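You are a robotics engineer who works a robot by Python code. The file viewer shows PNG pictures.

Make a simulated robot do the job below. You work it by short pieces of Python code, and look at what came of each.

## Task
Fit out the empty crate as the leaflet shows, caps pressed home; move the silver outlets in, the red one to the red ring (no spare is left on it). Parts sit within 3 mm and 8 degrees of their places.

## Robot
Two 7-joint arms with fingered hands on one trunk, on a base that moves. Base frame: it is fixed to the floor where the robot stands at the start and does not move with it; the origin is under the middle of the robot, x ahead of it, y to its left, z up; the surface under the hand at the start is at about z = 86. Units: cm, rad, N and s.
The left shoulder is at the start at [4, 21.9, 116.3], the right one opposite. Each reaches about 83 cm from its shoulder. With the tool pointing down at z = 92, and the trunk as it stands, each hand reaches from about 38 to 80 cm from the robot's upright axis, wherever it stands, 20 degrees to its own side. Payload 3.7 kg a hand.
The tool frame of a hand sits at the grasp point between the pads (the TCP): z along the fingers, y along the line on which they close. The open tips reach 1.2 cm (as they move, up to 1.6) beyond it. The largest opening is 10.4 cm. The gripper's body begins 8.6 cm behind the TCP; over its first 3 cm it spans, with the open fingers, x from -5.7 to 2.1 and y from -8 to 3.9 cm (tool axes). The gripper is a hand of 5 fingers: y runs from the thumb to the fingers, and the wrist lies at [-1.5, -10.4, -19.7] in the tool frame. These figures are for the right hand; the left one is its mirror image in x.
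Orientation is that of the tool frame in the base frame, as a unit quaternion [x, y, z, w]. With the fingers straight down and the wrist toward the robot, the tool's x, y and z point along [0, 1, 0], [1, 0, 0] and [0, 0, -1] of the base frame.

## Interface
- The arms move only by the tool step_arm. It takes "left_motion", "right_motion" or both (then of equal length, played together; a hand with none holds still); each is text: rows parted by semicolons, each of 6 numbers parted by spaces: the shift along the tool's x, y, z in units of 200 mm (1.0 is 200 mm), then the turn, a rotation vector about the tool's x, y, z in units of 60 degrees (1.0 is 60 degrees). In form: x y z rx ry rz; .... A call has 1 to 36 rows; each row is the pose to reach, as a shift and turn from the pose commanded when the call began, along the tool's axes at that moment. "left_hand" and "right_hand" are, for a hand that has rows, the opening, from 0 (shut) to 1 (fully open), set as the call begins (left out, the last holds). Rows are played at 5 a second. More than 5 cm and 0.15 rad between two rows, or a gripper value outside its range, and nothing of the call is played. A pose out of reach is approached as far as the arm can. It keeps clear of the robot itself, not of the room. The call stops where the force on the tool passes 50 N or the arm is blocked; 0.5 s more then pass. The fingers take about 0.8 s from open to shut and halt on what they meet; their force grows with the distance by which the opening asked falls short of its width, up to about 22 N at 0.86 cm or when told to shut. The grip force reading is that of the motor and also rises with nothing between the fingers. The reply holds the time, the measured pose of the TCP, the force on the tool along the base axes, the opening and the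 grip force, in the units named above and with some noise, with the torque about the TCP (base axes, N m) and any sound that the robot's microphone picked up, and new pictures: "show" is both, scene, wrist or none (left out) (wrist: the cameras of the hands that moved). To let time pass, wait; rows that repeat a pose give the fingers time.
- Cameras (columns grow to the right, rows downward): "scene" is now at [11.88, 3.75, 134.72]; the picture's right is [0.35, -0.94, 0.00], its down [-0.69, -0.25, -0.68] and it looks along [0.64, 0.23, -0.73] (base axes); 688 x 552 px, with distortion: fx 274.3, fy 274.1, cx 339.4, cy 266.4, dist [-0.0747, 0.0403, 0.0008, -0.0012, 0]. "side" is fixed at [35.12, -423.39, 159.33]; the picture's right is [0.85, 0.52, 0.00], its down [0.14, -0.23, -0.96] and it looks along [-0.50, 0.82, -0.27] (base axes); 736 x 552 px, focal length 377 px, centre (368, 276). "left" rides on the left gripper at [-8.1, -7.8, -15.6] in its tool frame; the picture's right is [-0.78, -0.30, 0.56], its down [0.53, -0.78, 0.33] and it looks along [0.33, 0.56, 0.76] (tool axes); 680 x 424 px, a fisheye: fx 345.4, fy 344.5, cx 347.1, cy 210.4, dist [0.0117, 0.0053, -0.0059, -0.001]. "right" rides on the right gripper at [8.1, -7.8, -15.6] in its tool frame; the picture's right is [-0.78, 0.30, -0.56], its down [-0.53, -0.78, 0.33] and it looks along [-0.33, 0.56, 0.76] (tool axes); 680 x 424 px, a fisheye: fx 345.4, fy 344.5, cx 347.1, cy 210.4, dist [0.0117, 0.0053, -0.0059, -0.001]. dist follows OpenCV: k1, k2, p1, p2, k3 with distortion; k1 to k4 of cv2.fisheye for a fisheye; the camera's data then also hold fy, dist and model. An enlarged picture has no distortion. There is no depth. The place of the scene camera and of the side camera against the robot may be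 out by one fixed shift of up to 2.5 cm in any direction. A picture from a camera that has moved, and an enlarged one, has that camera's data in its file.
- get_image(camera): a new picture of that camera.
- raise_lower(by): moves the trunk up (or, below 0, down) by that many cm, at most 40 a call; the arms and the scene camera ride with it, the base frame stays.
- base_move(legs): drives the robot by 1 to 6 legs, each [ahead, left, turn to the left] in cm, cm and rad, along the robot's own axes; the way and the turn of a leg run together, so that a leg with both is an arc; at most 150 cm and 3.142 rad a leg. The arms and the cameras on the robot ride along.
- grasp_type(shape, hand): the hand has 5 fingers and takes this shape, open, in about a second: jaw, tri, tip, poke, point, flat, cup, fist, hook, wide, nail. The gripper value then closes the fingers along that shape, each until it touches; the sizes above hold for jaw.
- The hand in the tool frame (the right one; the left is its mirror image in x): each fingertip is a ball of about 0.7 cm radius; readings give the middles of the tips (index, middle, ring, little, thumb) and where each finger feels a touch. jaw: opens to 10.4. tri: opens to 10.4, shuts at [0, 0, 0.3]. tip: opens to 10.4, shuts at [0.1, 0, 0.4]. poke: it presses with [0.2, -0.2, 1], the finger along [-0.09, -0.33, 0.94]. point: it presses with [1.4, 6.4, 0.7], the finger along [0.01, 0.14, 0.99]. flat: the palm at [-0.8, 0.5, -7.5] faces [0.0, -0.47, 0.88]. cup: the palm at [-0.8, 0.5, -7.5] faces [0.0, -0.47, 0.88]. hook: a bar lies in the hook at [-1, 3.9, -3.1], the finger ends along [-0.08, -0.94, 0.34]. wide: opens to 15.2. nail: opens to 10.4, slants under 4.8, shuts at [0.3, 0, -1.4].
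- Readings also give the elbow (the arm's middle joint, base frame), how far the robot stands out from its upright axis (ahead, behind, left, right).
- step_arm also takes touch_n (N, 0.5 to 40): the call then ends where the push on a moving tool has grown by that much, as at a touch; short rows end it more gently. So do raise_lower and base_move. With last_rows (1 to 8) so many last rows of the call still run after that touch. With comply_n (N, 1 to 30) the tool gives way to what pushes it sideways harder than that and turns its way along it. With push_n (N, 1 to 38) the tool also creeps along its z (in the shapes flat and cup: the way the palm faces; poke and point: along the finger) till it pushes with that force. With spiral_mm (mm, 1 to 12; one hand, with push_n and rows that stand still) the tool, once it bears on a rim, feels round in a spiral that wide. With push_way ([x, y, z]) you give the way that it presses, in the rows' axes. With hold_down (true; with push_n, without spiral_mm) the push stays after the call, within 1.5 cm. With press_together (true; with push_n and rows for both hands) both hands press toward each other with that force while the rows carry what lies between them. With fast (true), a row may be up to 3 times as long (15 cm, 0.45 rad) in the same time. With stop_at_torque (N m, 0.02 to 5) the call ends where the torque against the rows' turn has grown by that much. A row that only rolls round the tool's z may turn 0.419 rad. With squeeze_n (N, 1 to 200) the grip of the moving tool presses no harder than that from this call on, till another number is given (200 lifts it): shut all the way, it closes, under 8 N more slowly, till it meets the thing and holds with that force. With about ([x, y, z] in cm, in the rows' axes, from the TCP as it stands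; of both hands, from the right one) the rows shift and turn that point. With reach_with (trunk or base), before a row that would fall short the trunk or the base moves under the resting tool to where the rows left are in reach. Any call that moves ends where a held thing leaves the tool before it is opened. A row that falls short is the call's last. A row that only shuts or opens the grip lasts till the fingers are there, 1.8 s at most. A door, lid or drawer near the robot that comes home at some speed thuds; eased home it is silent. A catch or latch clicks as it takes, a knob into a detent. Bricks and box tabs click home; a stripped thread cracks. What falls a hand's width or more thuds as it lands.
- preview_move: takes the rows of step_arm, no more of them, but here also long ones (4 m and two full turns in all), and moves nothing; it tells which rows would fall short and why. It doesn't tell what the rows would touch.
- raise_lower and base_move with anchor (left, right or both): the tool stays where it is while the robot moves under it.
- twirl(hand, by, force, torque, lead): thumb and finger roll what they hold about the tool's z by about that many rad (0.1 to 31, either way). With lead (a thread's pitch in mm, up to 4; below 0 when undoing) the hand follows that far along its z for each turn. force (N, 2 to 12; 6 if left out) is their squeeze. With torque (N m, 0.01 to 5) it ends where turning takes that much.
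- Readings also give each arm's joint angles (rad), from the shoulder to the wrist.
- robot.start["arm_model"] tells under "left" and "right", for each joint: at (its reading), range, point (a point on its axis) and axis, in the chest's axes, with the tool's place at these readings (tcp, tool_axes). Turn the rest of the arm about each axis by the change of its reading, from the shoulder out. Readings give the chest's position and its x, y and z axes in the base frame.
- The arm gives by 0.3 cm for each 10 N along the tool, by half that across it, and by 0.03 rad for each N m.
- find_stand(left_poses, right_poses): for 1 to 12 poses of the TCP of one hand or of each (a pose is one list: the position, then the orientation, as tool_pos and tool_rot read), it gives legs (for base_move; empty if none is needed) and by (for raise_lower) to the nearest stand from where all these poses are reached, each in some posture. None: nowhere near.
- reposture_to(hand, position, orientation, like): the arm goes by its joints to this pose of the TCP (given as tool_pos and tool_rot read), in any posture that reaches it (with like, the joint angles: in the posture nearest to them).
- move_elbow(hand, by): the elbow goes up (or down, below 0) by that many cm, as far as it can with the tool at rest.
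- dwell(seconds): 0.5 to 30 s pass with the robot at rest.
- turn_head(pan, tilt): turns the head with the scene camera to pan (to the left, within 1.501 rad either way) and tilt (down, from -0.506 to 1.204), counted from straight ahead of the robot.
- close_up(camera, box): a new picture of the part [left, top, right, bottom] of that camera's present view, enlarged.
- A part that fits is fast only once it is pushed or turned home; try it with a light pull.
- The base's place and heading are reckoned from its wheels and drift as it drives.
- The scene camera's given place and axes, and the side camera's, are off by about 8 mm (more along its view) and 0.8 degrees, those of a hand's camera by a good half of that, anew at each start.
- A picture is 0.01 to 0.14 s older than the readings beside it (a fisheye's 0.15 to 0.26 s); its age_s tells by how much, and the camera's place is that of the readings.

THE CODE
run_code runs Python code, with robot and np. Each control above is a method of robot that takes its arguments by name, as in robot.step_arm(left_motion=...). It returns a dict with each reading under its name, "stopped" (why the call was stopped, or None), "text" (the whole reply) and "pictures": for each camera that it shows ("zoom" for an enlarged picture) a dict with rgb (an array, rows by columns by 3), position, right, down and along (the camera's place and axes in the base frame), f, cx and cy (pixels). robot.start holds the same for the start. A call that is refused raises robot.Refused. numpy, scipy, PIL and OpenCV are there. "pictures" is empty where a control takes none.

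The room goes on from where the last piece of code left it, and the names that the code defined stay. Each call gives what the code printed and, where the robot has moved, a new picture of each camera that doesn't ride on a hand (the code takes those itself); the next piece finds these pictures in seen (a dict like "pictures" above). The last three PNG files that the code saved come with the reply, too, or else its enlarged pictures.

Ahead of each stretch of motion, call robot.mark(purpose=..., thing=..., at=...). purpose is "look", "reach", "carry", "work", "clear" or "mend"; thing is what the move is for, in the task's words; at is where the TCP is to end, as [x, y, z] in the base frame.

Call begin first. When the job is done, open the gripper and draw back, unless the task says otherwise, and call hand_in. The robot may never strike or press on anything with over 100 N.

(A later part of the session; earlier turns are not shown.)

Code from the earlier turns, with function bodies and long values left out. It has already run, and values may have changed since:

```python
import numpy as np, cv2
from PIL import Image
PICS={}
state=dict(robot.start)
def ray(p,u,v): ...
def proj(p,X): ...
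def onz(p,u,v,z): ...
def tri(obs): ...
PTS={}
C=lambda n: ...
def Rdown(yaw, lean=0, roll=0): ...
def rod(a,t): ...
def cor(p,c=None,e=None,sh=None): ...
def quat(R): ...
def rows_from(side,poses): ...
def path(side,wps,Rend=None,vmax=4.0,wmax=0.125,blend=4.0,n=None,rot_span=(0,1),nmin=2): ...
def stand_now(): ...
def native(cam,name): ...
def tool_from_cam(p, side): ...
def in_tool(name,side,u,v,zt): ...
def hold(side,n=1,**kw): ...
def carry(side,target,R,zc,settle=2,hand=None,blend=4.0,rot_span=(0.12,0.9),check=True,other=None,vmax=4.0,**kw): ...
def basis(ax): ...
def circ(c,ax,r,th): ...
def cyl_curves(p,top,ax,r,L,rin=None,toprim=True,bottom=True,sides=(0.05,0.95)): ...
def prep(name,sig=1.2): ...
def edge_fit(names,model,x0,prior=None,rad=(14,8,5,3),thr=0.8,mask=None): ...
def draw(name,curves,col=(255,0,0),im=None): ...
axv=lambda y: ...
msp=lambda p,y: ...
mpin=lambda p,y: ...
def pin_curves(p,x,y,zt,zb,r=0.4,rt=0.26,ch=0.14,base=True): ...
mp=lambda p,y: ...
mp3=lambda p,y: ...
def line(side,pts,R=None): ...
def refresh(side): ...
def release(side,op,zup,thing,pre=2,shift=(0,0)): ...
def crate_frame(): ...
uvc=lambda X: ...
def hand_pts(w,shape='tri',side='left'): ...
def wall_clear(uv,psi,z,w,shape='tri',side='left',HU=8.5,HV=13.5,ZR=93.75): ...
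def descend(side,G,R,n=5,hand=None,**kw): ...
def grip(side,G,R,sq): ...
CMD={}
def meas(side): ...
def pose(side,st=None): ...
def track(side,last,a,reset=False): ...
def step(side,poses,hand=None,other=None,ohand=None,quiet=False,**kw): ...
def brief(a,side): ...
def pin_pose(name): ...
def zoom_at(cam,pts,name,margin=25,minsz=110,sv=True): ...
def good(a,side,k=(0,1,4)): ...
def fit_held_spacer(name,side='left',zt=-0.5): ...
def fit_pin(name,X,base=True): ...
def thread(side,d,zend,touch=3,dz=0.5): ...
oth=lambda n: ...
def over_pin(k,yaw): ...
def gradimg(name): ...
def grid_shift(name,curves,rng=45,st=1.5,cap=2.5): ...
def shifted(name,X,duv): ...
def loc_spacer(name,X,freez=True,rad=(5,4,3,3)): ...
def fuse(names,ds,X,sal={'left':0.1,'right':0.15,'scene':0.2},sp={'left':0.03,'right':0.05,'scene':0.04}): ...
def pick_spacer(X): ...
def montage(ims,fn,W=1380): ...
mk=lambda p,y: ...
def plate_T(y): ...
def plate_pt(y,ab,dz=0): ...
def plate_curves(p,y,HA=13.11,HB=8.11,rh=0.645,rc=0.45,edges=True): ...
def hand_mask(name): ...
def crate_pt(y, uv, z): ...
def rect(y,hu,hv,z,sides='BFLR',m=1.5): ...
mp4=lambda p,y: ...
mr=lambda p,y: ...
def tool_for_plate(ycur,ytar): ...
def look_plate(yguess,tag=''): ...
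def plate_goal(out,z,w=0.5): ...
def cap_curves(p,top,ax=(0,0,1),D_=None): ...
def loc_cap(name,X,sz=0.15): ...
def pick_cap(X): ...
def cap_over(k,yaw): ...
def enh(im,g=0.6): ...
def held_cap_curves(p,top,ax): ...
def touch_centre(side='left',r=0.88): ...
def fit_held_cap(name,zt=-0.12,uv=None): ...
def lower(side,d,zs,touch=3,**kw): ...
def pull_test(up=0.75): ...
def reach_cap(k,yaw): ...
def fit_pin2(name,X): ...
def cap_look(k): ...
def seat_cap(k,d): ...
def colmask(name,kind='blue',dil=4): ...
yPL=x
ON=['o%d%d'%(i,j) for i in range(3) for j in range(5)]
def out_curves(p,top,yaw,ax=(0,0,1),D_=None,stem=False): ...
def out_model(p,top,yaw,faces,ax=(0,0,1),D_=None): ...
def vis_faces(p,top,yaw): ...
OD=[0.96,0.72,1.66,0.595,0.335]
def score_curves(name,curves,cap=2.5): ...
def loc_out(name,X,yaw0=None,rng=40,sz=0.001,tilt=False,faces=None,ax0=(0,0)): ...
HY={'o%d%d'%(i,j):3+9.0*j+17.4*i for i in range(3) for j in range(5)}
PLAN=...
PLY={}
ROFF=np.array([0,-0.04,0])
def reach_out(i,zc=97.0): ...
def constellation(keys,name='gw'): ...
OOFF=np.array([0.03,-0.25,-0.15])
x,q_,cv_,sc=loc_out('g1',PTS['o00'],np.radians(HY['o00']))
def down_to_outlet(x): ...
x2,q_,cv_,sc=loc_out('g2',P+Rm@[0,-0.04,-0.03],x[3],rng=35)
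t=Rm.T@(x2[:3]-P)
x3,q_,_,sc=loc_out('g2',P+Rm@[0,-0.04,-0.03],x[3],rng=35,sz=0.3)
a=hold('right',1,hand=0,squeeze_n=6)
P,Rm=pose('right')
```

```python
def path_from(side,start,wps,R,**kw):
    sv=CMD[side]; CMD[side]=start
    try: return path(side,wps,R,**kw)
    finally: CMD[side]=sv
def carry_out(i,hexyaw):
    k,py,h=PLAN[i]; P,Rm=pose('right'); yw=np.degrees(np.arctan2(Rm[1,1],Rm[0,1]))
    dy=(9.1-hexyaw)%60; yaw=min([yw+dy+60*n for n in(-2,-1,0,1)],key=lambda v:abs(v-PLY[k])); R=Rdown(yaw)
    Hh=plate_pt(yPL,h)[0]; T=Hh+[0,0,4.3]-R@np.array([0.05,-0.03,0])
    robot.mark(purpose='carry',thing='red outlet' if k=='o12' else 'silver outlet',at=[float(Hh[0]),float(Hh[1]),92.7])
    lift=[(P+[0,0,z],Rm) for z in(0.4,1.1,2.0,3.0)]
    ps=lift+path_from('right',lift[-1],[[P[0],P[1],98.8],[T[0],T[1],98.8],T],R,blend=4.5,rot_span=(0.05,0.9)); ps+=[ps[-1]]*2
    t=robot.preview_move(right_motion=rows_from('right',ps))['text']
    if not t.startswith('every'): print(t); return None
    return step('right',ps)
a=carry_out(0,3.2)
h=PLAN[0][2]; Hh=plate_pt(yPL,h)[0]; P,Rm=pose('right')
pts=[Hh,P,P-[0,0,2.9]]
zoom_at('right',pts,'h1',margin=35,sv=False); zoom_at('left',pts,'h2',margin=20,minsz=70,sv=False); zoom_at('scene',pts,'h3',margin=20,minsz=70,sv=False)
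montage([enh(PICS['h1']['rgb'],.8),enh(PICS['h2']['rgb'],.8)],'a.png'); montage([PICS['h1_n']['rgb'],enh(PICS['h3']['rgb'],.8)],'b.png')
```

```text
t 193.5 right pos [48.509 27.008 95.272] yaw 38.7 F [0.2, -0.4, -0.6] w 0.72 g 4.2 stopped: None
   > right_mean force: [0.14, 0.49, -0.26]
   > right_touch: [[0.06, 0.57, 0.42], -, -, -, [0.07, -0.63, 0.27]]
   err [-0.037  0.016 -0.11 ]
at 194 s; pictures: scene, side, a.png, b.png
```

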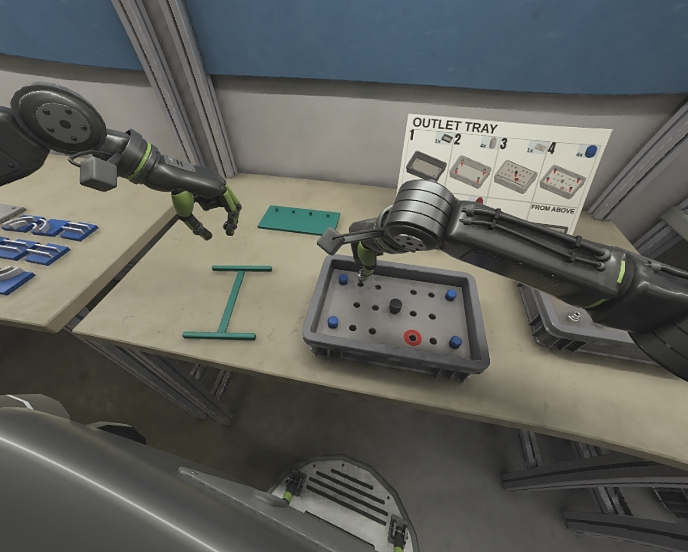

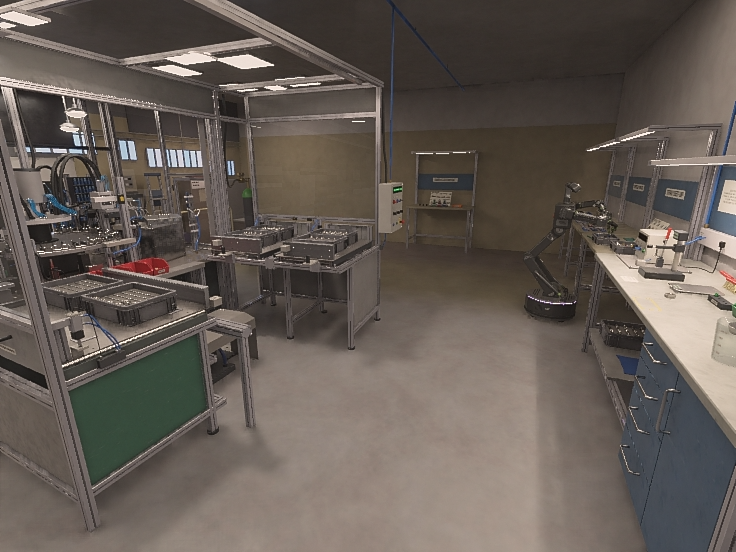

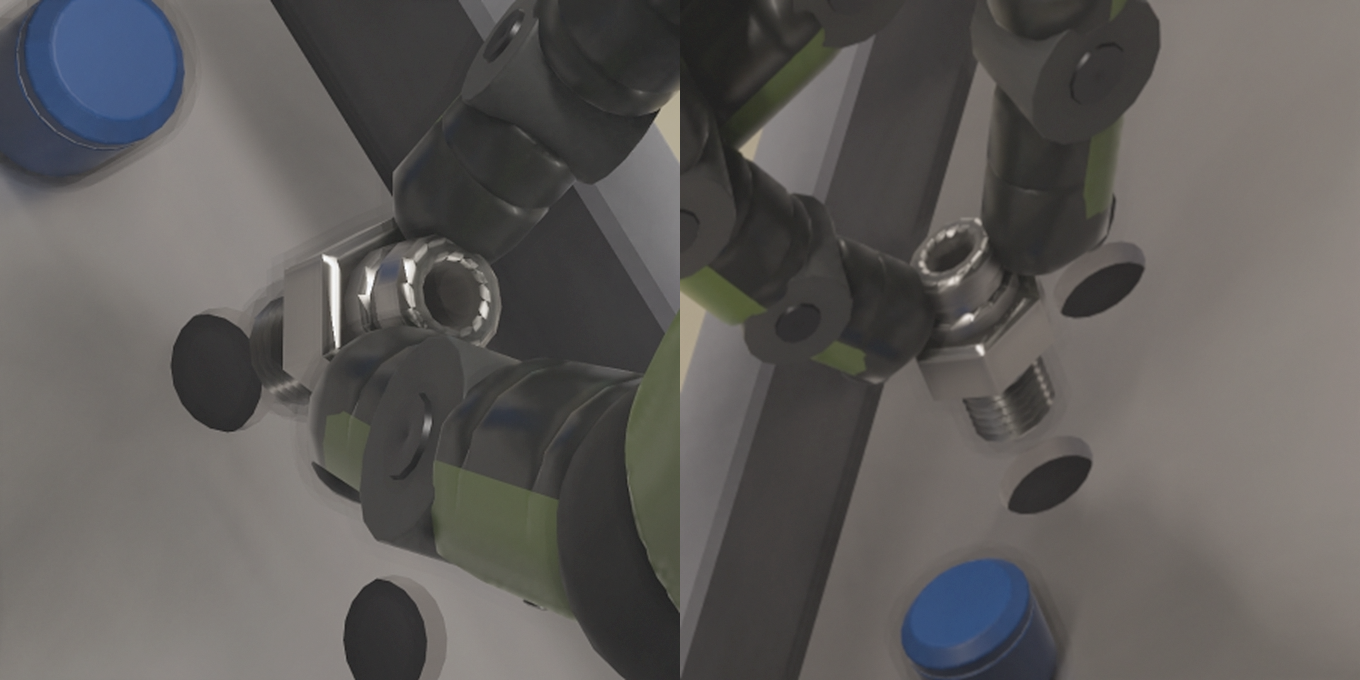

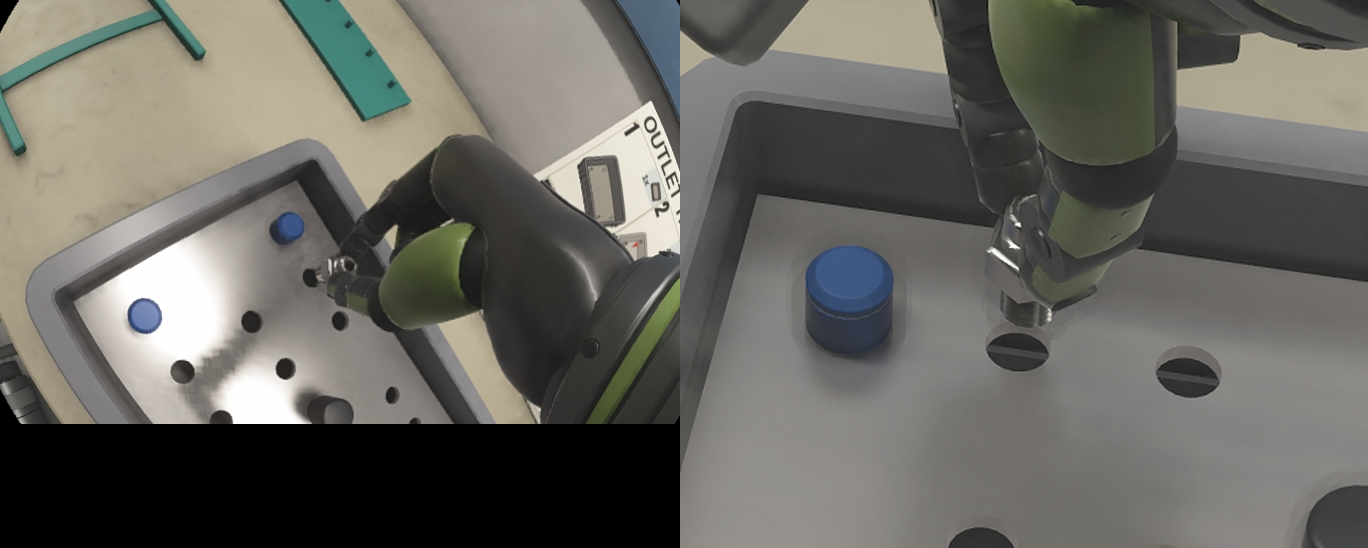

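```python
ZP=91.0; STEM=[0.52,2.95]  # stem radius, tip below the outlet's top
def hole_curves(p,xy,r=0.645):
    t0=np.arctan2(p['position'][1]-xy[1],p['position'][0]-xy[0]); f=lambda z,th: np.c_[xy[0]+r*np.cos(th),xy[1]+r*np.sin(th),np.full(len(th),z)]
    return [f(ZP,t0+np.linspace(-1.65,1.65,40)),f(ZP-0.4,t0+np.pi+np.linspace(-1.1,1.1,20))]
def fit_hole(name,X):
    p=C(name); s_=p['f']/np.linalg.norm(X-p['position'])
    m=lambda p,y: hole_curves(p,y)
    duv,sc=grid_shift(name,m(p,X[:2]),rng=0.55*s_,st=max(1,s_/60)); X1=shifted(name,np.r_[X[:2],ZP],duv)
    x,q_=edge_fit([name],m,X1[:2],rad=(3,3,2)); return np.r_[x,ZP],q_,m(p,x)
def held_model(p,y,F,full=True):
    # y: tip x,y,z, yaw, tilt x, tilt y, stem r, length
    ax=axv(y[4:6]); ax=ax/np.linalg.norm(ax); top=y[:3]+ax*y[7]
    out,f,t0=out_curves(p,top,y[3],ax); r=y[6]
    cs=[f(r-0.03,y[7]-0.02,t0+np.linspace(-1.25,1.25,30))]
    dd=p['position']-y[:3]; hid=0.45*dd[2]/np.linalg.norm(dd[:2])
    for sg in(1,-1): cs.append(np.vstack([f(r,h_,np.array([t0+sg*np.pi/2])) for h_ in np.linspace(min(OD[2]+hid+0.2,y[7]-0.3),y[7]-0.1,8)]))
    if full:
        m_=out_model(p,top,y[3],(F[0],[]),ax)
        cs+= m_[2:] if PICS_cam(p)=='scene' else m_
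    return cs
PICS_cam=lambda p:p['cam']
def look_held(h,yawhex=np.radians(9.1),cams=('h1','h2','h3'),free=False):
    Hh=plate_pt(yPL,h)[0]; Hh[2]=ZP; P,Rm=pose('right'); ims={}; holes={}
    for n in cams:
        X,q_,cv_=fit_hole(n,Hh); holes[n]=(X-Hh,q_); ims[n]=draw(n,cv_,(0,255,0),enh(PICS[n]['rgb'],.8))
        q=dict(PICS[n]); q['position']=q['position']-(X-Hh); PICS[n+'s']=q
        print(n,'hole shift',(X-Hh)[:2],round(q_,2))
    tip0=P-holes['h1'][0]+Rm@np.array([0.08,-0.03,STEM[1]-0.1]); y0=np.r_[tip0,yawhex,0,0,STEM]
    F={n+'s':vis_faces(C(n),tip0,yawhex) for n in cams}
    rays=[]
    for n in cams:
        p=C(n+'s'); s_=p['f']/np.linalg.norm(tip0-p['position'])
        duv,sc=grid_shift(n+'s',held_model(p,y0,F[n+'s'],False),rng=0.4*s_,st=max(1,s_/60),cap=3); rays.append((p,)+tuple(proj(p,tip0)[0]+duv)); print(n,'tip px',duv,round(sc,2))
    tip1,e=tri(rays); print('tip',tip1-Hh,np.round(e,3))
    y1=np.r_[tip1,y0[3:]]
    key={tuple(np.round(C(n+'s')['position'],3)):n+'s' for n in cams}
    m=lambda p,y: held_model(p,y,F[key[tuple(np.round(p['position'],3))]])
    y,q_=edge_fit([n+'s' for n in cams],m,y1,rad=(7,5,3,3),prior=lambda y:np.r_[y[4:6]/0.1,(y[6]-STEM[0])/(0.05 if free else 0.001),(y[7]-STEM[1])/(0.2 if free else 0.001)])
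    print('fit tip',y[:3]-Hh,'yaw',np.degrees(y[3]),'tilt',np.degrees(y[4:6]),y[6:],round(q_,2))
    for n in cams: ims[n]=draw(n+'s',m(C(n+'s'),y),(0,255,255),ims[n])
    return y,Hh,ims,tip1
y,Hh,ims,tip1=look_held(h,free=True)
montage([ims['h1'],ims['h2']],'a.png'); Image.fromarray(cv2.resize(ims['h3'][170:420,240:460],None,fx=2.5,fy=2.5,interpolation=cv2.INTER_CUBIC)).save('b.png')
```

```text
h1 hole shift [-0.069  0.024] 0.71
h2 hole shift [ 0.019 -0.044] 0.93
h3 hole shift [-0.029 -0.006] 0.85
h1 tip px [-4.738  3.158] 1.12
h2 tip px [-1.942  8.058] 2.24
h3 tip px [ 3.234 10.234] 2.14
tip [ 0.139 -0.059  1.139] [0.036 0.065 0.077]
fit tip [ 0.15  -0.029  1.191] yaw 2.6624980296493566 tilt [-0.407 -1.115] [0.53 2.88] 0.6
at 194 s; pictures: a.png, b.png
```

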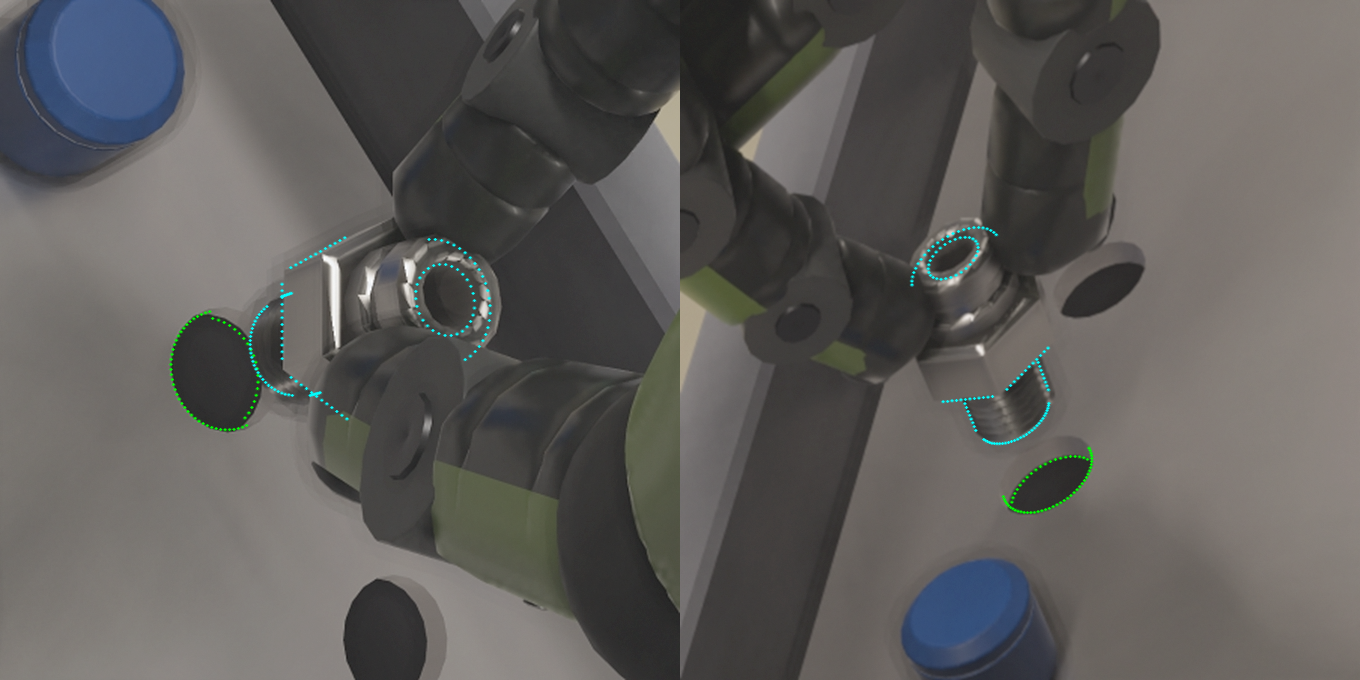

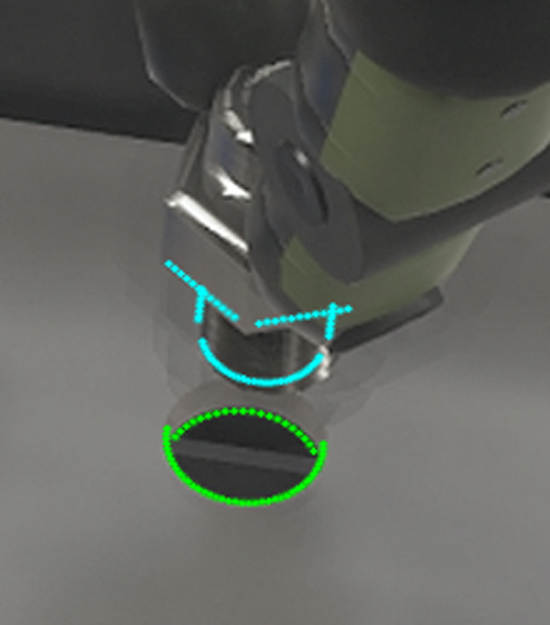

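```python
STEM=[0.53,2.92]
def look_held(h,yawhex=np.radians(9.1),cams=('h1','h2','h3'),free=False):
    Hh=plate_pt(yPL,h)[0]; Hh[2]=ZP; P,Rm=pose('right'); ims={}; holes={}; log=''
    for n in cams:
        X,q_,cv_=fit_hole(n,Hh); holes[n]=(X-Hh,q_); ims[n]=draw(n,cv_,(0,255,0),enh(PICS[n]['rgb'],.8))
        q=dict(PICS[n]); q['position']=q['position']-(X-Hh); PICS[n+'s']=q
        log+='%s hole %s %.2f; '%(n,np.round((X-Hh)[:2],2),q_)
    print(log)
    top0=P-holes['h1'][0]+Rm@np.array([0.05,-0.03,-0.08]); tip0=top0-[0,0,STEM[1]]; y0=np.r_[tip0,yawhex,0,0,STEM]
    F={n+'s':vis_faces(C(n),tip0,yawhex) for n in cams}
    rays=[]; rt=[]
    for n in cams:
        p=C(n+'s'); s_=p['f']/np.linalg.norm(tip0-p['position'])
        duv,sc=grid_shift(n+'s',held_model(p,y0,F[n+'s'],False),rng=0.4*s_,st=max(1,s_/60),cap=3); rays.append((p,)+tuple(proj(p,tip0)[0]+duv))
        if p['cam']!='scene':
            duv,sc=grid_shift(n+'s',out_curves(p,top0,0)[0],rng=0.3*s_,st=max(1,s_/60),cap=4); rt.append((p,)+tuple(proj(p,top0)[0]+duv))
    tip1,e=tri(rays); top1=onz(rt[0][0],rt[0][1],rt[0][2],tip1[2]+STEM[1]); print('tip',tip1-Hh,np.round(e,2),'top',top1-Hh)
    tl=(top1-tip1)[:2]/STEM[1]; best=None
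    key={tuple(np.round(C(n+'s')['position'],3)):n+'s' for n in cams}
    m=lambda p,y: held_model(p,y,F[key[tuple(np.round(p['position'],3))]])
    for dyaw in np.radians([-10,-5,0,5,10]):
        y,q_=edge_fit([n+'s' for n in cams],m,np.r_[tip1,yawhex+dyaw,tl,STEM],rad=(5,3,3),prior=lambda y:np.r_[y[4:6]/0.1,(y[6]-STEM[0])/(0.05 if free else 0.001),(y[7]-STEM[1])/(0.2 if free else 0.001)])
        sc=sum(score_curves(n+'s',m(C(n+'s'),y),cap=4) for n in cams)
        if best is None or sc>best[0]: best=(sc,y,q_)
    sc,y,q_=best
    print('fit tip',y[:3]-Hh,'yaw %.1f'%np.degrees(y[3]),'tilt',np.degrees(y[4:6]),y[6:],round(q_,2),round(sc,2))
    for n in cams: ims[n]=draw(n+'s',m(C(n+'s'),y),(0,255,255),ims[n])
    return y,Hh,ims,tip1
y,Hh,ims,tip1=look_held(h,free=True)
montage([ims['h1'],ims['h2']],'a.png')
```

```text
h1 hole [-0.07  0.02] 0.71; h2 hole [ 0.02 -0.04] 0.93; h3 hole [-0.03 -0.01] 0.85; 
tip [ 0.143 -0.057  1.145] [0.02 0.06 0.07] top [ 0.245 -0.099  4.065]
fit tip [ 0.105 -0.053  1.239] yaw 3.2 tilt [ 2.807 -0.718] [0.557 2.797] 0.59 4.76
at 194 s; pictures: a.png
```

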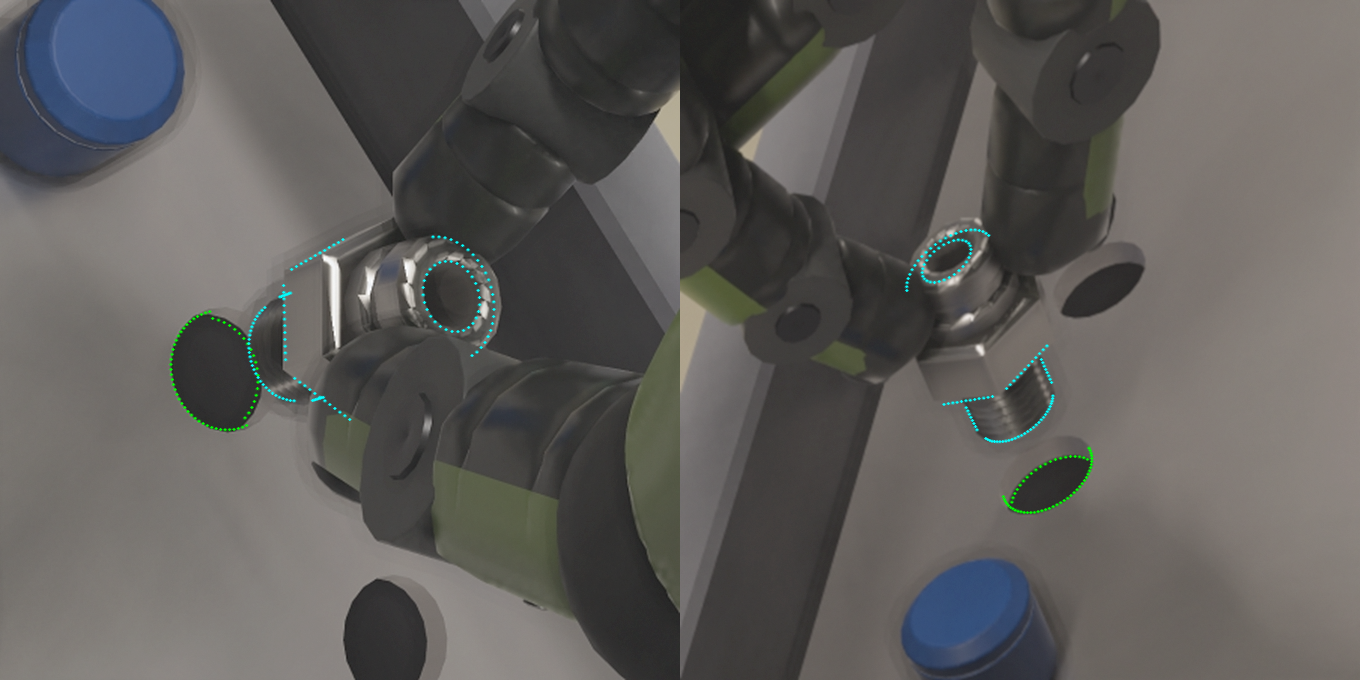

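```python
cams=('h1','h2','h3')
print('top',tri([(C('h1s'),454,293),(C('h2s'),270.5,249.5)]))
topm=tri([(C('h1s'),454,293),(C('h2s'),270.5,249.5)])[0]; print(topm-Hh)
print('hex vertex bottom',tri([(C('h1s'),283,372),(C('h2s'),319,397)])[0]-Hh, tri([(C('h1s'),285,268),(C('h2s'),319,397)])[0]-Hh,tri([(C('h1s'),285,268),(C('h2s'),319,397)])[1])
print('hex vertex top',tri([(C('h1s'),326,257),(C('h2s'),301,349)])[0]-Hh)
for nm in('sa','s_src'):
  for k in('o02','o12'):
    p=C(nm); X=PTS[k]-OOFF; F=vis_faces(p,X,np.radians(HY[k])); best=None
    for Ht in(1.6,1.7,1.8,1.9,2.0):
        D_=[0.97,0.72,Ht,0.6,0.335]; duv,sc=grid_shift(nm,out_model(p,X,np.radians(HY[k]),F,D_=D_),rng=14,st=1,cap=6); X1=shifted(nm,X,duv)
        x,q_=edge_fit([nm],lambda p,y: out_model(p,[y[0],y[1],X[2]],y[2],F,D_=y[3:]),np.r_[X1[:2],np.radians(HY[k]),D_],rad=(3,2,2)); sc=score_curves(nm,out_model(p,[x[0],x[1],X[2]],x[2],F,D_=x[3:]),cap=8)
        if best is None or sc>best[0]: best=(sc,x[3:],q_)
    print(nm,k,best)
```

```text
top (array([48.564, 26.968, 95.227]), [0.017181178113255414, 0.017181178113246275])
[ 0.104 -0.057  4.227]
hex vertex bottom [ 0.173 -0.207  1.261] [-0.348  0.775  2.455] [0.022025753697689412, 0.0220257536977012]
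hex vertex top [-0.367  0.727  3.277]
sa o02 (np.float64(7.396656037836741), array([0.972, 0.816, 1.79 , 0.625, 0.334]), 1.0)
sa o12 (np.float64(6.654602396934943), array([0.952, 0.84 , 1.785, 0.619, 0.332]), 0.9347826086956522)
s_src o02 (np.float64(7.077663361779757), array([0.963, 0.825, 1.798, 0.621, 0.338]), 1.0)
s_src o12 (np.float64(7.6435203277568435), array([0.976, 0.838, 1.763, 0.613, 0.329]), 1.0)
at 194 s; pictures: none, as the robot has not moved
```

```python
OD=[0.97,0.83,1.79,0.62,0.335]; STEM=[0.55,3.0]
y,Hh,ims,tip1=look_held(h)
def insert(y,Hh,tip1,use_yaw=True):
    P,Rm=pose('right'); tip=(2*y[:3]+tip1)/3; d=Hh-tip; dyaw=np.clip(((9.1-np.degrees(y[3])+30)%60-30),-10,10) if use_yaw else 0
    if abs(dyaw)<2.5: dyaw=0
    print('d',d,'dyaw',dyaw); R=rod([0,0,1],np.radians(dyaw))@Rm
    gap=-d[2]; zs=P[2]-np.array([0.3*gap,0.65*gap,gap-0.12,gap+0.15,gap+0.45,gap+0.8,gap+1.1,gap+1.3])
    a=step('right',[(np.array([P[0]+d[0],P[1]+d[1],z]),R) for z in zs],touch_n=2.5)
    return a,P[2]-gap-1.2
a,zseat=insert(y,Hh,tip1); print('seat z',zseat,a['right_tool_pos'])
def show_seated(h):
    Hh=plate_pt(yPL,h)[0]; pts=[Hh,Hh+[0,0,1.8]]
    zoom_at('right',pts,'k1',margin=35,minsz=100,sv=False); zoom_at('left',pts,'k2',margin=15,minsz=60,sv=False)
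    return [enh(PICS['k1']['rgb'],.8),enh(PICS['k2']['rgb'],.8)]
montage([ims['h1'],ims['h2']],'a.png'); montage(show_seated(h),'b.png')
```

```text
h1 hole [-0.07  0.02] 0.71; h2 hole [ 0.02 -0.04] 0.93; h3 hole [-0.03 -0.01] 0.85; 
tip [ 0.126 -0.067  1.187] [0.03 0.03 0.06] top [ 0.146 -0.068  4.187]
fit tip [ 0.142 -0.078  1.218] yaw 2.3 tilt [-0.274  0.273] [0.567 3.   ] 0.68 5.3
d [-0.137  0.074 -1.208] dyaw 6.80706397215755
t 196.6 right pos [48.407 27.    92.816] yaw 45.4 F [-0.1, 0.1, 0.9] w 0.65 g 6.3 stopped: stopped in row 8 (right hand): the force on the tool changed by as much as was asked; the commanded pose now lies on the row's line, as far along as the tool got
   > right_touch: [[0.03, 0.54, 0.38], -, -, -, [0.07, -0.63, 0.35]]
   > stopped in row 8 (right hand): the force on the tool changed by as much as was asked; the commanded pose now lies on the row's line, as far along as the tool got
   err [ 0.036 -0.082  0.052]
seat z 92.86394595971501 [48.35, 26.96, 92.68]
at 197 s; pictures: scene, side, a.png, b.png
```

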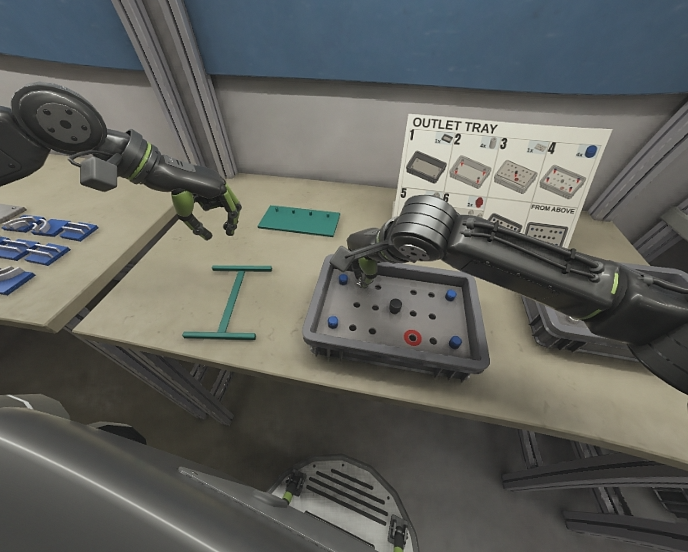

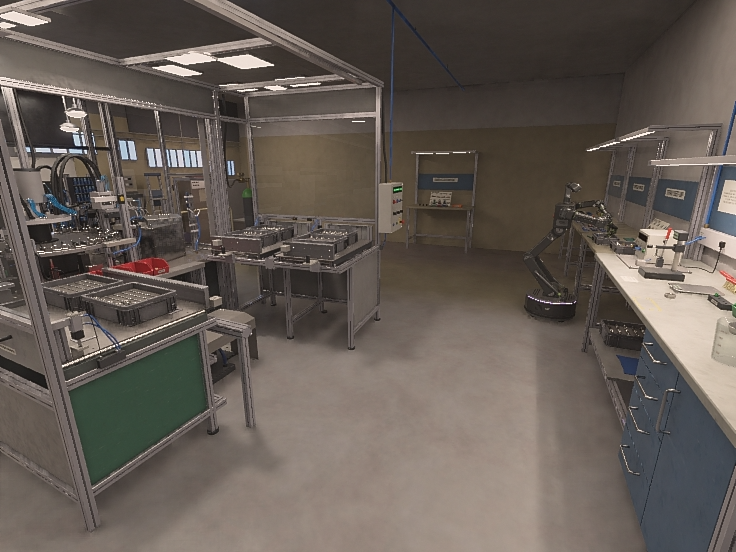

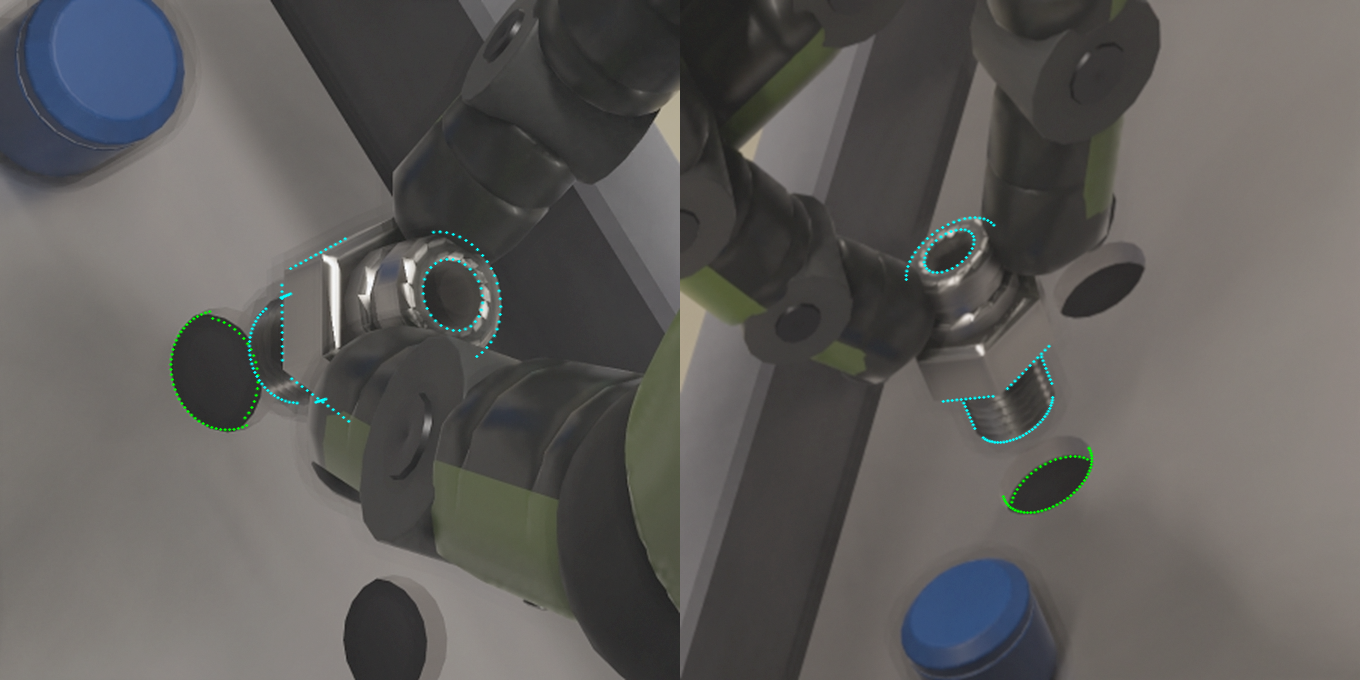

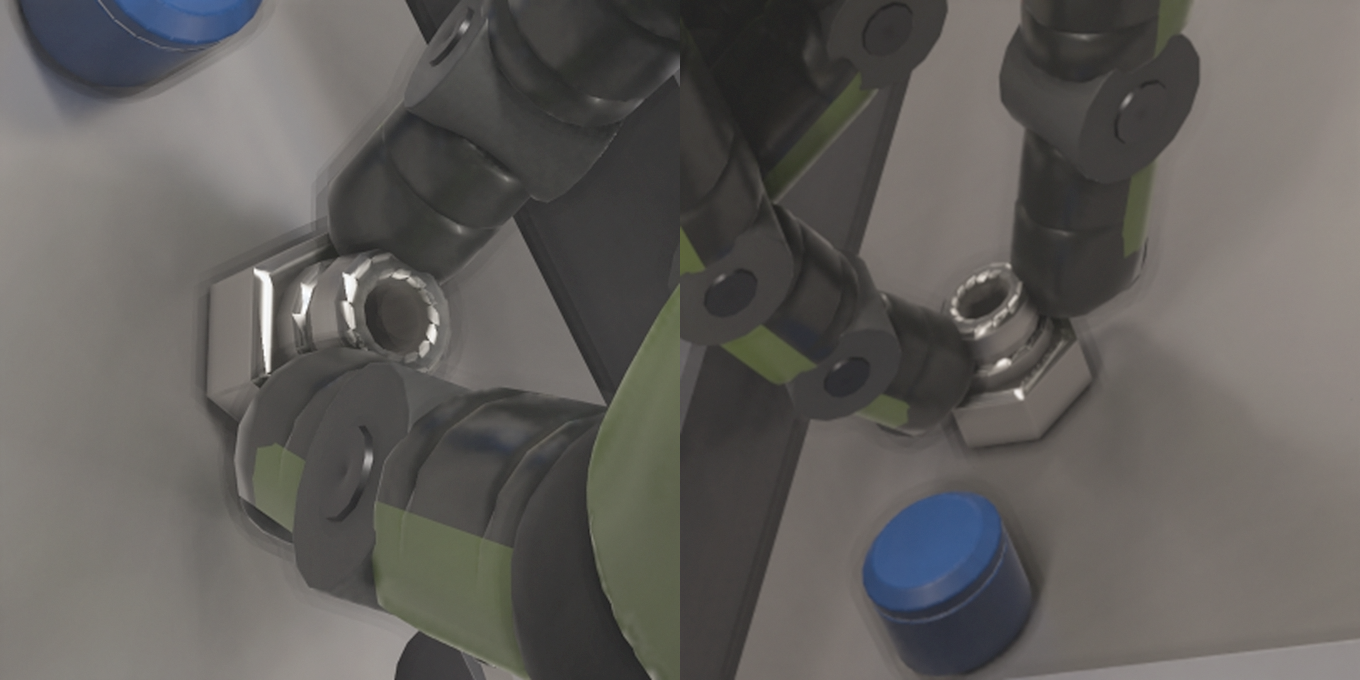

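```python
def let_go(thing='silver outlet'):
    P,Rm=pose('right'); robot.mark(purpose='clear',thing=thing,at=[float(x) for x in P])
    a=robot.step_arm(right_motion='0 0 0 0 0 0',right_hand=0.21); state.update(a)
    print('open',a['right_grip_width'],a.get('right_touch'),a['right_contact_force']); return a
def reach_out(i):
    k,py,h=PLAN[i]; R=Rdown(py); H=PTS[k]+[0,0,2.9]-R@ROFF; P,Rm=pose('right')
    robot.mark(purpose='reach',thing='red outlet' if k=='o12' else 'silver outlet',at=[float(x) for x in PTS[k]])
    lift=[(P+[0,0,z],Rm) for z in(0.5,1.4,2.6)]
    ps=lift+path_from('right',lift[-1],[[P[0],P[1],98.0],[H[0],H[1],98.0],H],R,blend=4.5,rot_span=(0.05,0.92)); ps+=[ps[-1]]*2
    t=robot.preview_move(right_motion=rows_from('right',ps))['text']
    if not t.startswith('every'): print(t); return None
    a=step('right',ps)
    zoom_at('right',[PTS[k],PTS[k]-[0,0,1.6]],'g1',margin=40,minsz=100,sv=False)
    x,q_,cv_,sc=loc_out('g1',PTS[k],np.radians(HY[k]),rng=45); print('hover',x[:3]-PTS[k],round(np.degrees(x[3])%60,1),round(HY[k]%60,1),round(q_,2),round(sc,2))
    PICS['g1']['dr']=draw('g1',cv_,(0,255,255)); return (x,q_,sc) if sc>1.9 else None
def pick_out(x):
    P,Rm=pose('right'); G=x[:3]+[0,0,-0.03]-Rm@ROFF
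    n=5; u=(1-np.cos(np.linspace(0,np.pi,n+1)[1:]))/2; w=np.clip(np.linspace(0,1,n+1)[1:]*2.5,0,1)
    ps=[(np.r_[P[:2]+(G[:2]-P[:2])*b,P[2]+(G[2]-P[2])*a_],Rm) for a_,b in zip(u,w)]
    a=step('right',ps+[ps[-1]])
    P,Rm=pose('right'); zoom_at('right',[P,P-[0,0,1.6]],'g2',margin=40,minsz=100,sv=False)
    x2,q_,cv_,sc=loc_out('g2',P+Rm@[0,-0.04,-0.03],x[3],rng=35); t=Rm.T@(x2[:3]-P); print('at grasp',t,round(np.degrees(x2[3])%60,1),round(q_,2),round(sc,2))
    PICS['g2']['dr']=draw('g2',cv_,(0,255,255))
    if sc<1.8 or a['stopped']: return None
    t=t-[0.06,ROFF[1],0]
    if abs(t[0])>0.1 or abs(t[1])>0.14: step('right',[(P+Rm@[t[0],t[1],0],Rm)])
    a=hold('right',1,hand=0,squeeze_n=6); print(a['right_fingertips'][0],a['right_fingertips'][4])
    return np.degrees(x2[3]) if good(a,'right',(0,4)) else None
def over_hole(i,hy):
    a=carry_out(i,hy-4)
    if a is None or not good(a,'right',(0,4)): return None
    h=PLAN[i][2]; Hh=plate_pt(yPL,h)[0]; P,Rm=pose('right'); pts=[Hh,P,P-[0,0,2.9]]
    zoom_at('right',pts,'h1',margin=35,sv=False); zoom_at('left',pts,'h2',margin=20,minsz=70,sv=False); zoom_at('scene',pts,'h3',margin=20,minsz=70,sv=False)
    return look_held(h)
def crop(im,c=None,s=420):
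    H,W=im.shape[:2]; return im[(H-s)//2:(H+s)//2,(W-s)//2:(W+s)//2]
def fetch(i):
    global LH; LH=None
    r_=reach_out(i)
    if r_ is None: Image.fromarray(PICS['g1']['dr']).save('a.png'); return
    hy=pick_out(r_[0])
    if hy is None: montage([PICS['g1']['dr'],PICS['g2']['dr']],'a.png'); return
    LH=over_hole(i,hy)
    if LH: montage([crop(LH[2][n],s=460) for n in('h1','h2','h3')],'a.png')
let_go(); fetch(1); montage([crop(PICS['g1']['dr']),crop(PICS['g2']['dr'])],'b.png')
```

```text
open 1.88 None [-0.3, 0.1, 0.5]
t 202.8 right pos [ 53.996 -12.563  95.84 ] yaw -13.9 F [-0.4, 1.1, 0.0] w 1.88 g 0.1 stopped: None
   > right_mean force: [0.15, 0.01, 0.02]
   err [ 0.142 -0.005  0.091]
hover [-0.137  0.362 -0.   ] 37.0 37.8 0.81 2.37
t 204.5 right pos [ 53.789 -12.16   92.849] yaw -13.9 F [-0.8, 0.2, 0.9] w 1.88 g 0.0 stopped: None
   err [ 0.002  0.114 -0.046]
at grasp [-0.14   0.011 -0.029] 36.3 0.57 1.94
t 204.9 right pos [ 53.816 -12.368  92.864] yaw -13.9 F [0.0, 0.2, 0.2] w 1.88 g 0.0 stopped: None
   err [ 0.104 -0.007  0.058]
t 206.2 right pos [ 53.816 -12.368  92.864] yaw -13.9 F [-0.4, -0.1, 0.5] w 0.48 g 6.6 stopped: None
   > right_mean force: [0.21, 0.23, 0.26]
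   > right_touch: [[0.01, 0.51, 0.52], -, -, -, [0.12, -0.68, 0.27]]
[0.07, 0.99, 0.33] [0.0, -1.37, 0.24]
t 211.2 right pos [43.565 26.203 95.313] yaw 22.9 F [-0.1, 0.3, 0.1] w 0.48 g 6.0 stopped: None
   > right_mean force: [-0.08, 0.14, -0.22]
   > right_touch: [[0.03, 0.47, 0.53], -, -, -, [0.11, -0.72, 0.34]]
   err [-0.029  0.039  0.158]
h1 hole [-0.13  0.01] 0.77; h2 hole [ 0.02 -0.08] 0.93; h3 hole [-0.02 -0.01] 0.80; 
tip [ 0.008 -0.048  1.35 ] [0.02 0.05 0.04] top [ 0.037 -0.054  4.35 ]
fit tip [ 0.011 -0.051  1.396] yaw 9.8 tilt [0.043 0.163] [0.577 3.   ] 0.6 6.17
at 211 s; pictures: scene, side, a.png, b.png
```

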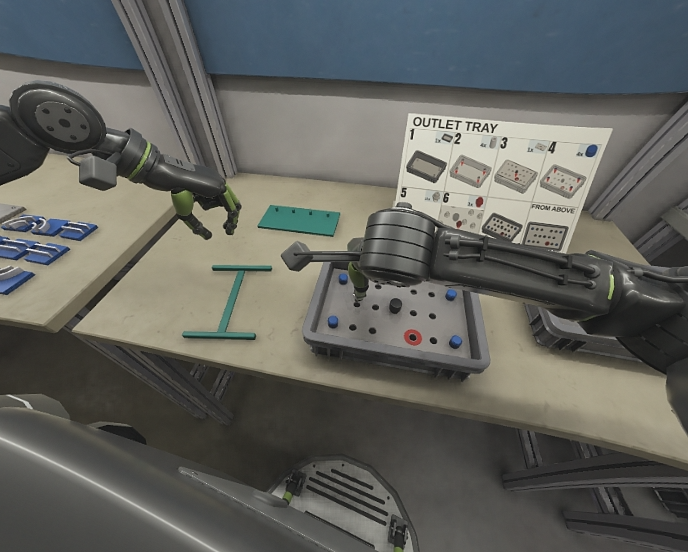

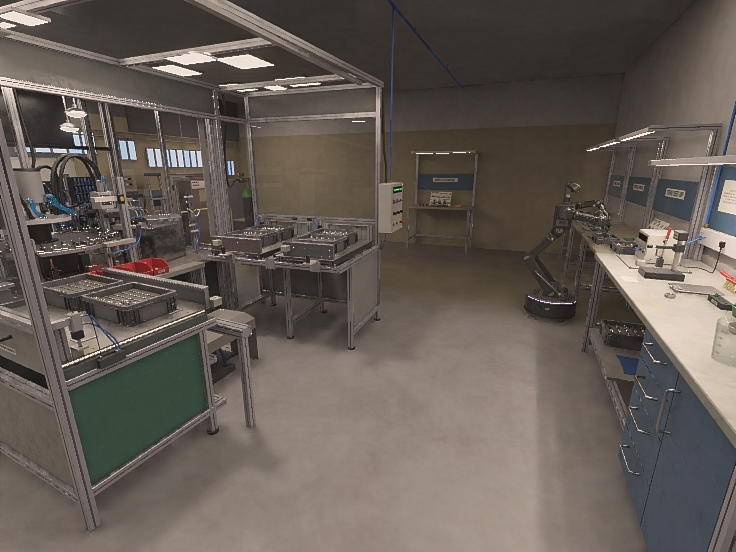

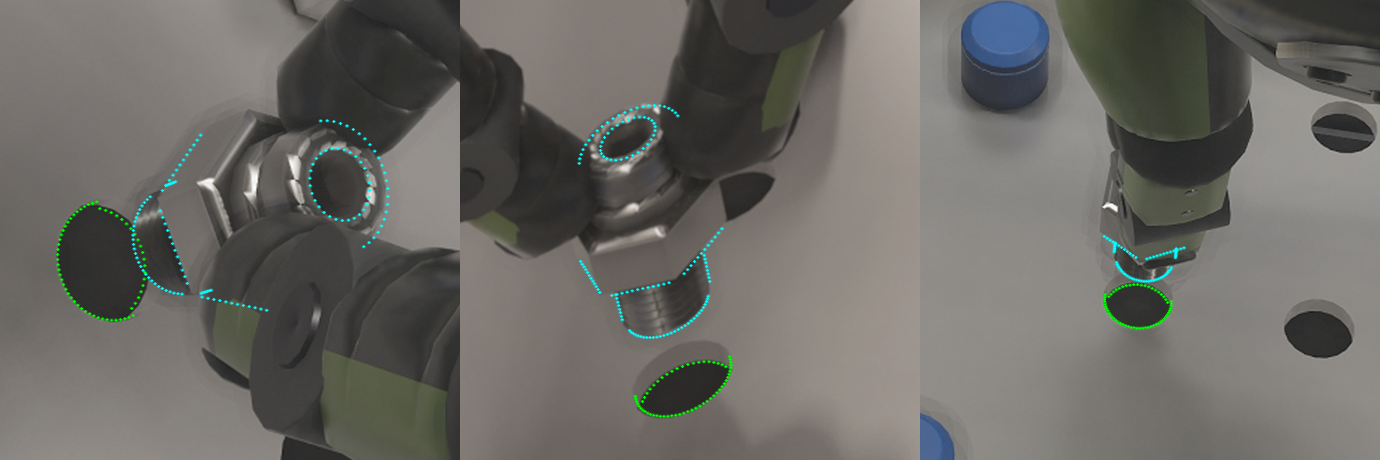

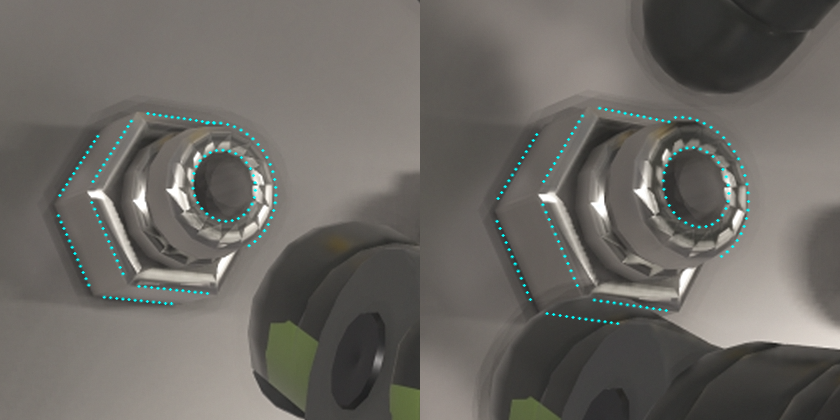

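```python
for k_ in ON: PTS[k_]=PTS[k_]+[-0.04,0.18,0]
STEM=[0.565,3.0]
def fetch(i):
    global LH; LH=None
    r_=reach_out(i)
    if r_ is None: Image.fromarray(PICS['g1']['dr']).save('a.png'); return
    x=r_[0].copy(); x[:2]=0.65*x[:2]+0.35*PTS[PLAN[i][0]][:2]
    hy=pick_out(x)
    if hy is None: montage([PICS['g1']['dr'],PICS['g2']['dr']],'a.png'); return
    LH=over_hole(i,hy)
    if LH: montage([crop(LH[2][n],s=460) for n in('h1','h2','h3')],'a.png')
def put(i):
    y,Hh,ims,tip1=LH
    a,zseat=insert(y,Hh,tip1); zm=meas('right')[0][2]; print('seat z',round(zseat,2),'measured',round(zm,2))
    montage([crop(im,s=400) for im in show_seated(PLAN[i][2])],'b.png')
    return zm<zseat+0.35
def cycle(i):
    if put(i):
        let_go()
        if i+1<len(PLAN): fetch(i+1)
    else: print('NOT SEATED')
cycle(1)
```

```text
d [-0.01   0.05  -1.381] dyaw 0
t 213.1 right pos [43.563 26.265 92.657] yaw 22.8 F [0.8, -0.4, 1.5] w 0.48 g 6.3 stopped: None
   > right_touch: [[0.0, 0.51, 0.53], -, -, -, [0.17, -0.72, 0.34]]
   err [0.046 0.066 0.148]
seat z 92.73 measured 92.78
open 1.98 None [0.0, -0.1, 0.0]
t 219.1 right pos [ 54.607 -16.741  95.809] yaw 31.0 F [0.4, 0.4, -0.5] w 1.95 g 0.1 stopped: None
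   > right_mean force: [0.03, 0.21, 0.07]
   err [0.095 0.188 0.055]
hover [-0.151  0.104 -0.   ] 46.1 46.8 0.82 2.85
t 220.5 right pos [ 54.498 -16.693  92.856] yaw 31.0 F [-0.7, 0.3, 0.0] w 1.95 g 0.0 stopped: None
   err [ 0.029  0.06  -0.116]
at grasp [ 0.016 -0.181 -0.03 ] 46.1 0.68 2.19
t 221.1 right pos [ 54.399 -16.801  92.873] yaw 31.0 F [-0.1, -1.0, 0.2] w 1.95 g 0.1 stopped: None
   err [-0.009  0.02   0.14 ]
t 222.4 right pos [ 54.399 -16.801  92.873] yaw 31.0 F [0.8, 0.2, 0.3] w 0.47 g 5.9 stopped: None
   > right_mean force: [0.58, 0.11, 0.24]
   > right_touch: [[0.15, 0.59, 0.57], -, -, -, [0.09, -0.69, 0.34]]
[0.09, 0.98, 0.52] [-0.02, -1.16, 0.25]
t 227.6 right pos [38.637 25.443 95.287] yaw 58.0 F [0.0, 0.1, 0.1] w 0.47 g 6.0 stopped: None
   > right_mean force: [-0.03, 0.07, -0.23]
   > right_touch: [[0.07, 0.48, 0.54], -, -, -, [0.14, -0.62, 0.31]]
   err [-0.07   0.082  0.117]
h1 hole [-0.04 -0.09] 0.82; h2 hole [ 0.03 -0.06] 0.98; h3 hole [ 0.55 -0.3 ] 1.00; 
tip [-0.08  -0.071  1.278] [0.07 0.06 0.13] top [0.017 0.057 4.278]
fit tip [-0.033 -0.088  1.342] yaw 10.9 tilt [0.389 1.896] [0.565 3.   ] 0.77 4.57
at 228 s; pictures: scene, side, b.png, a.png
```

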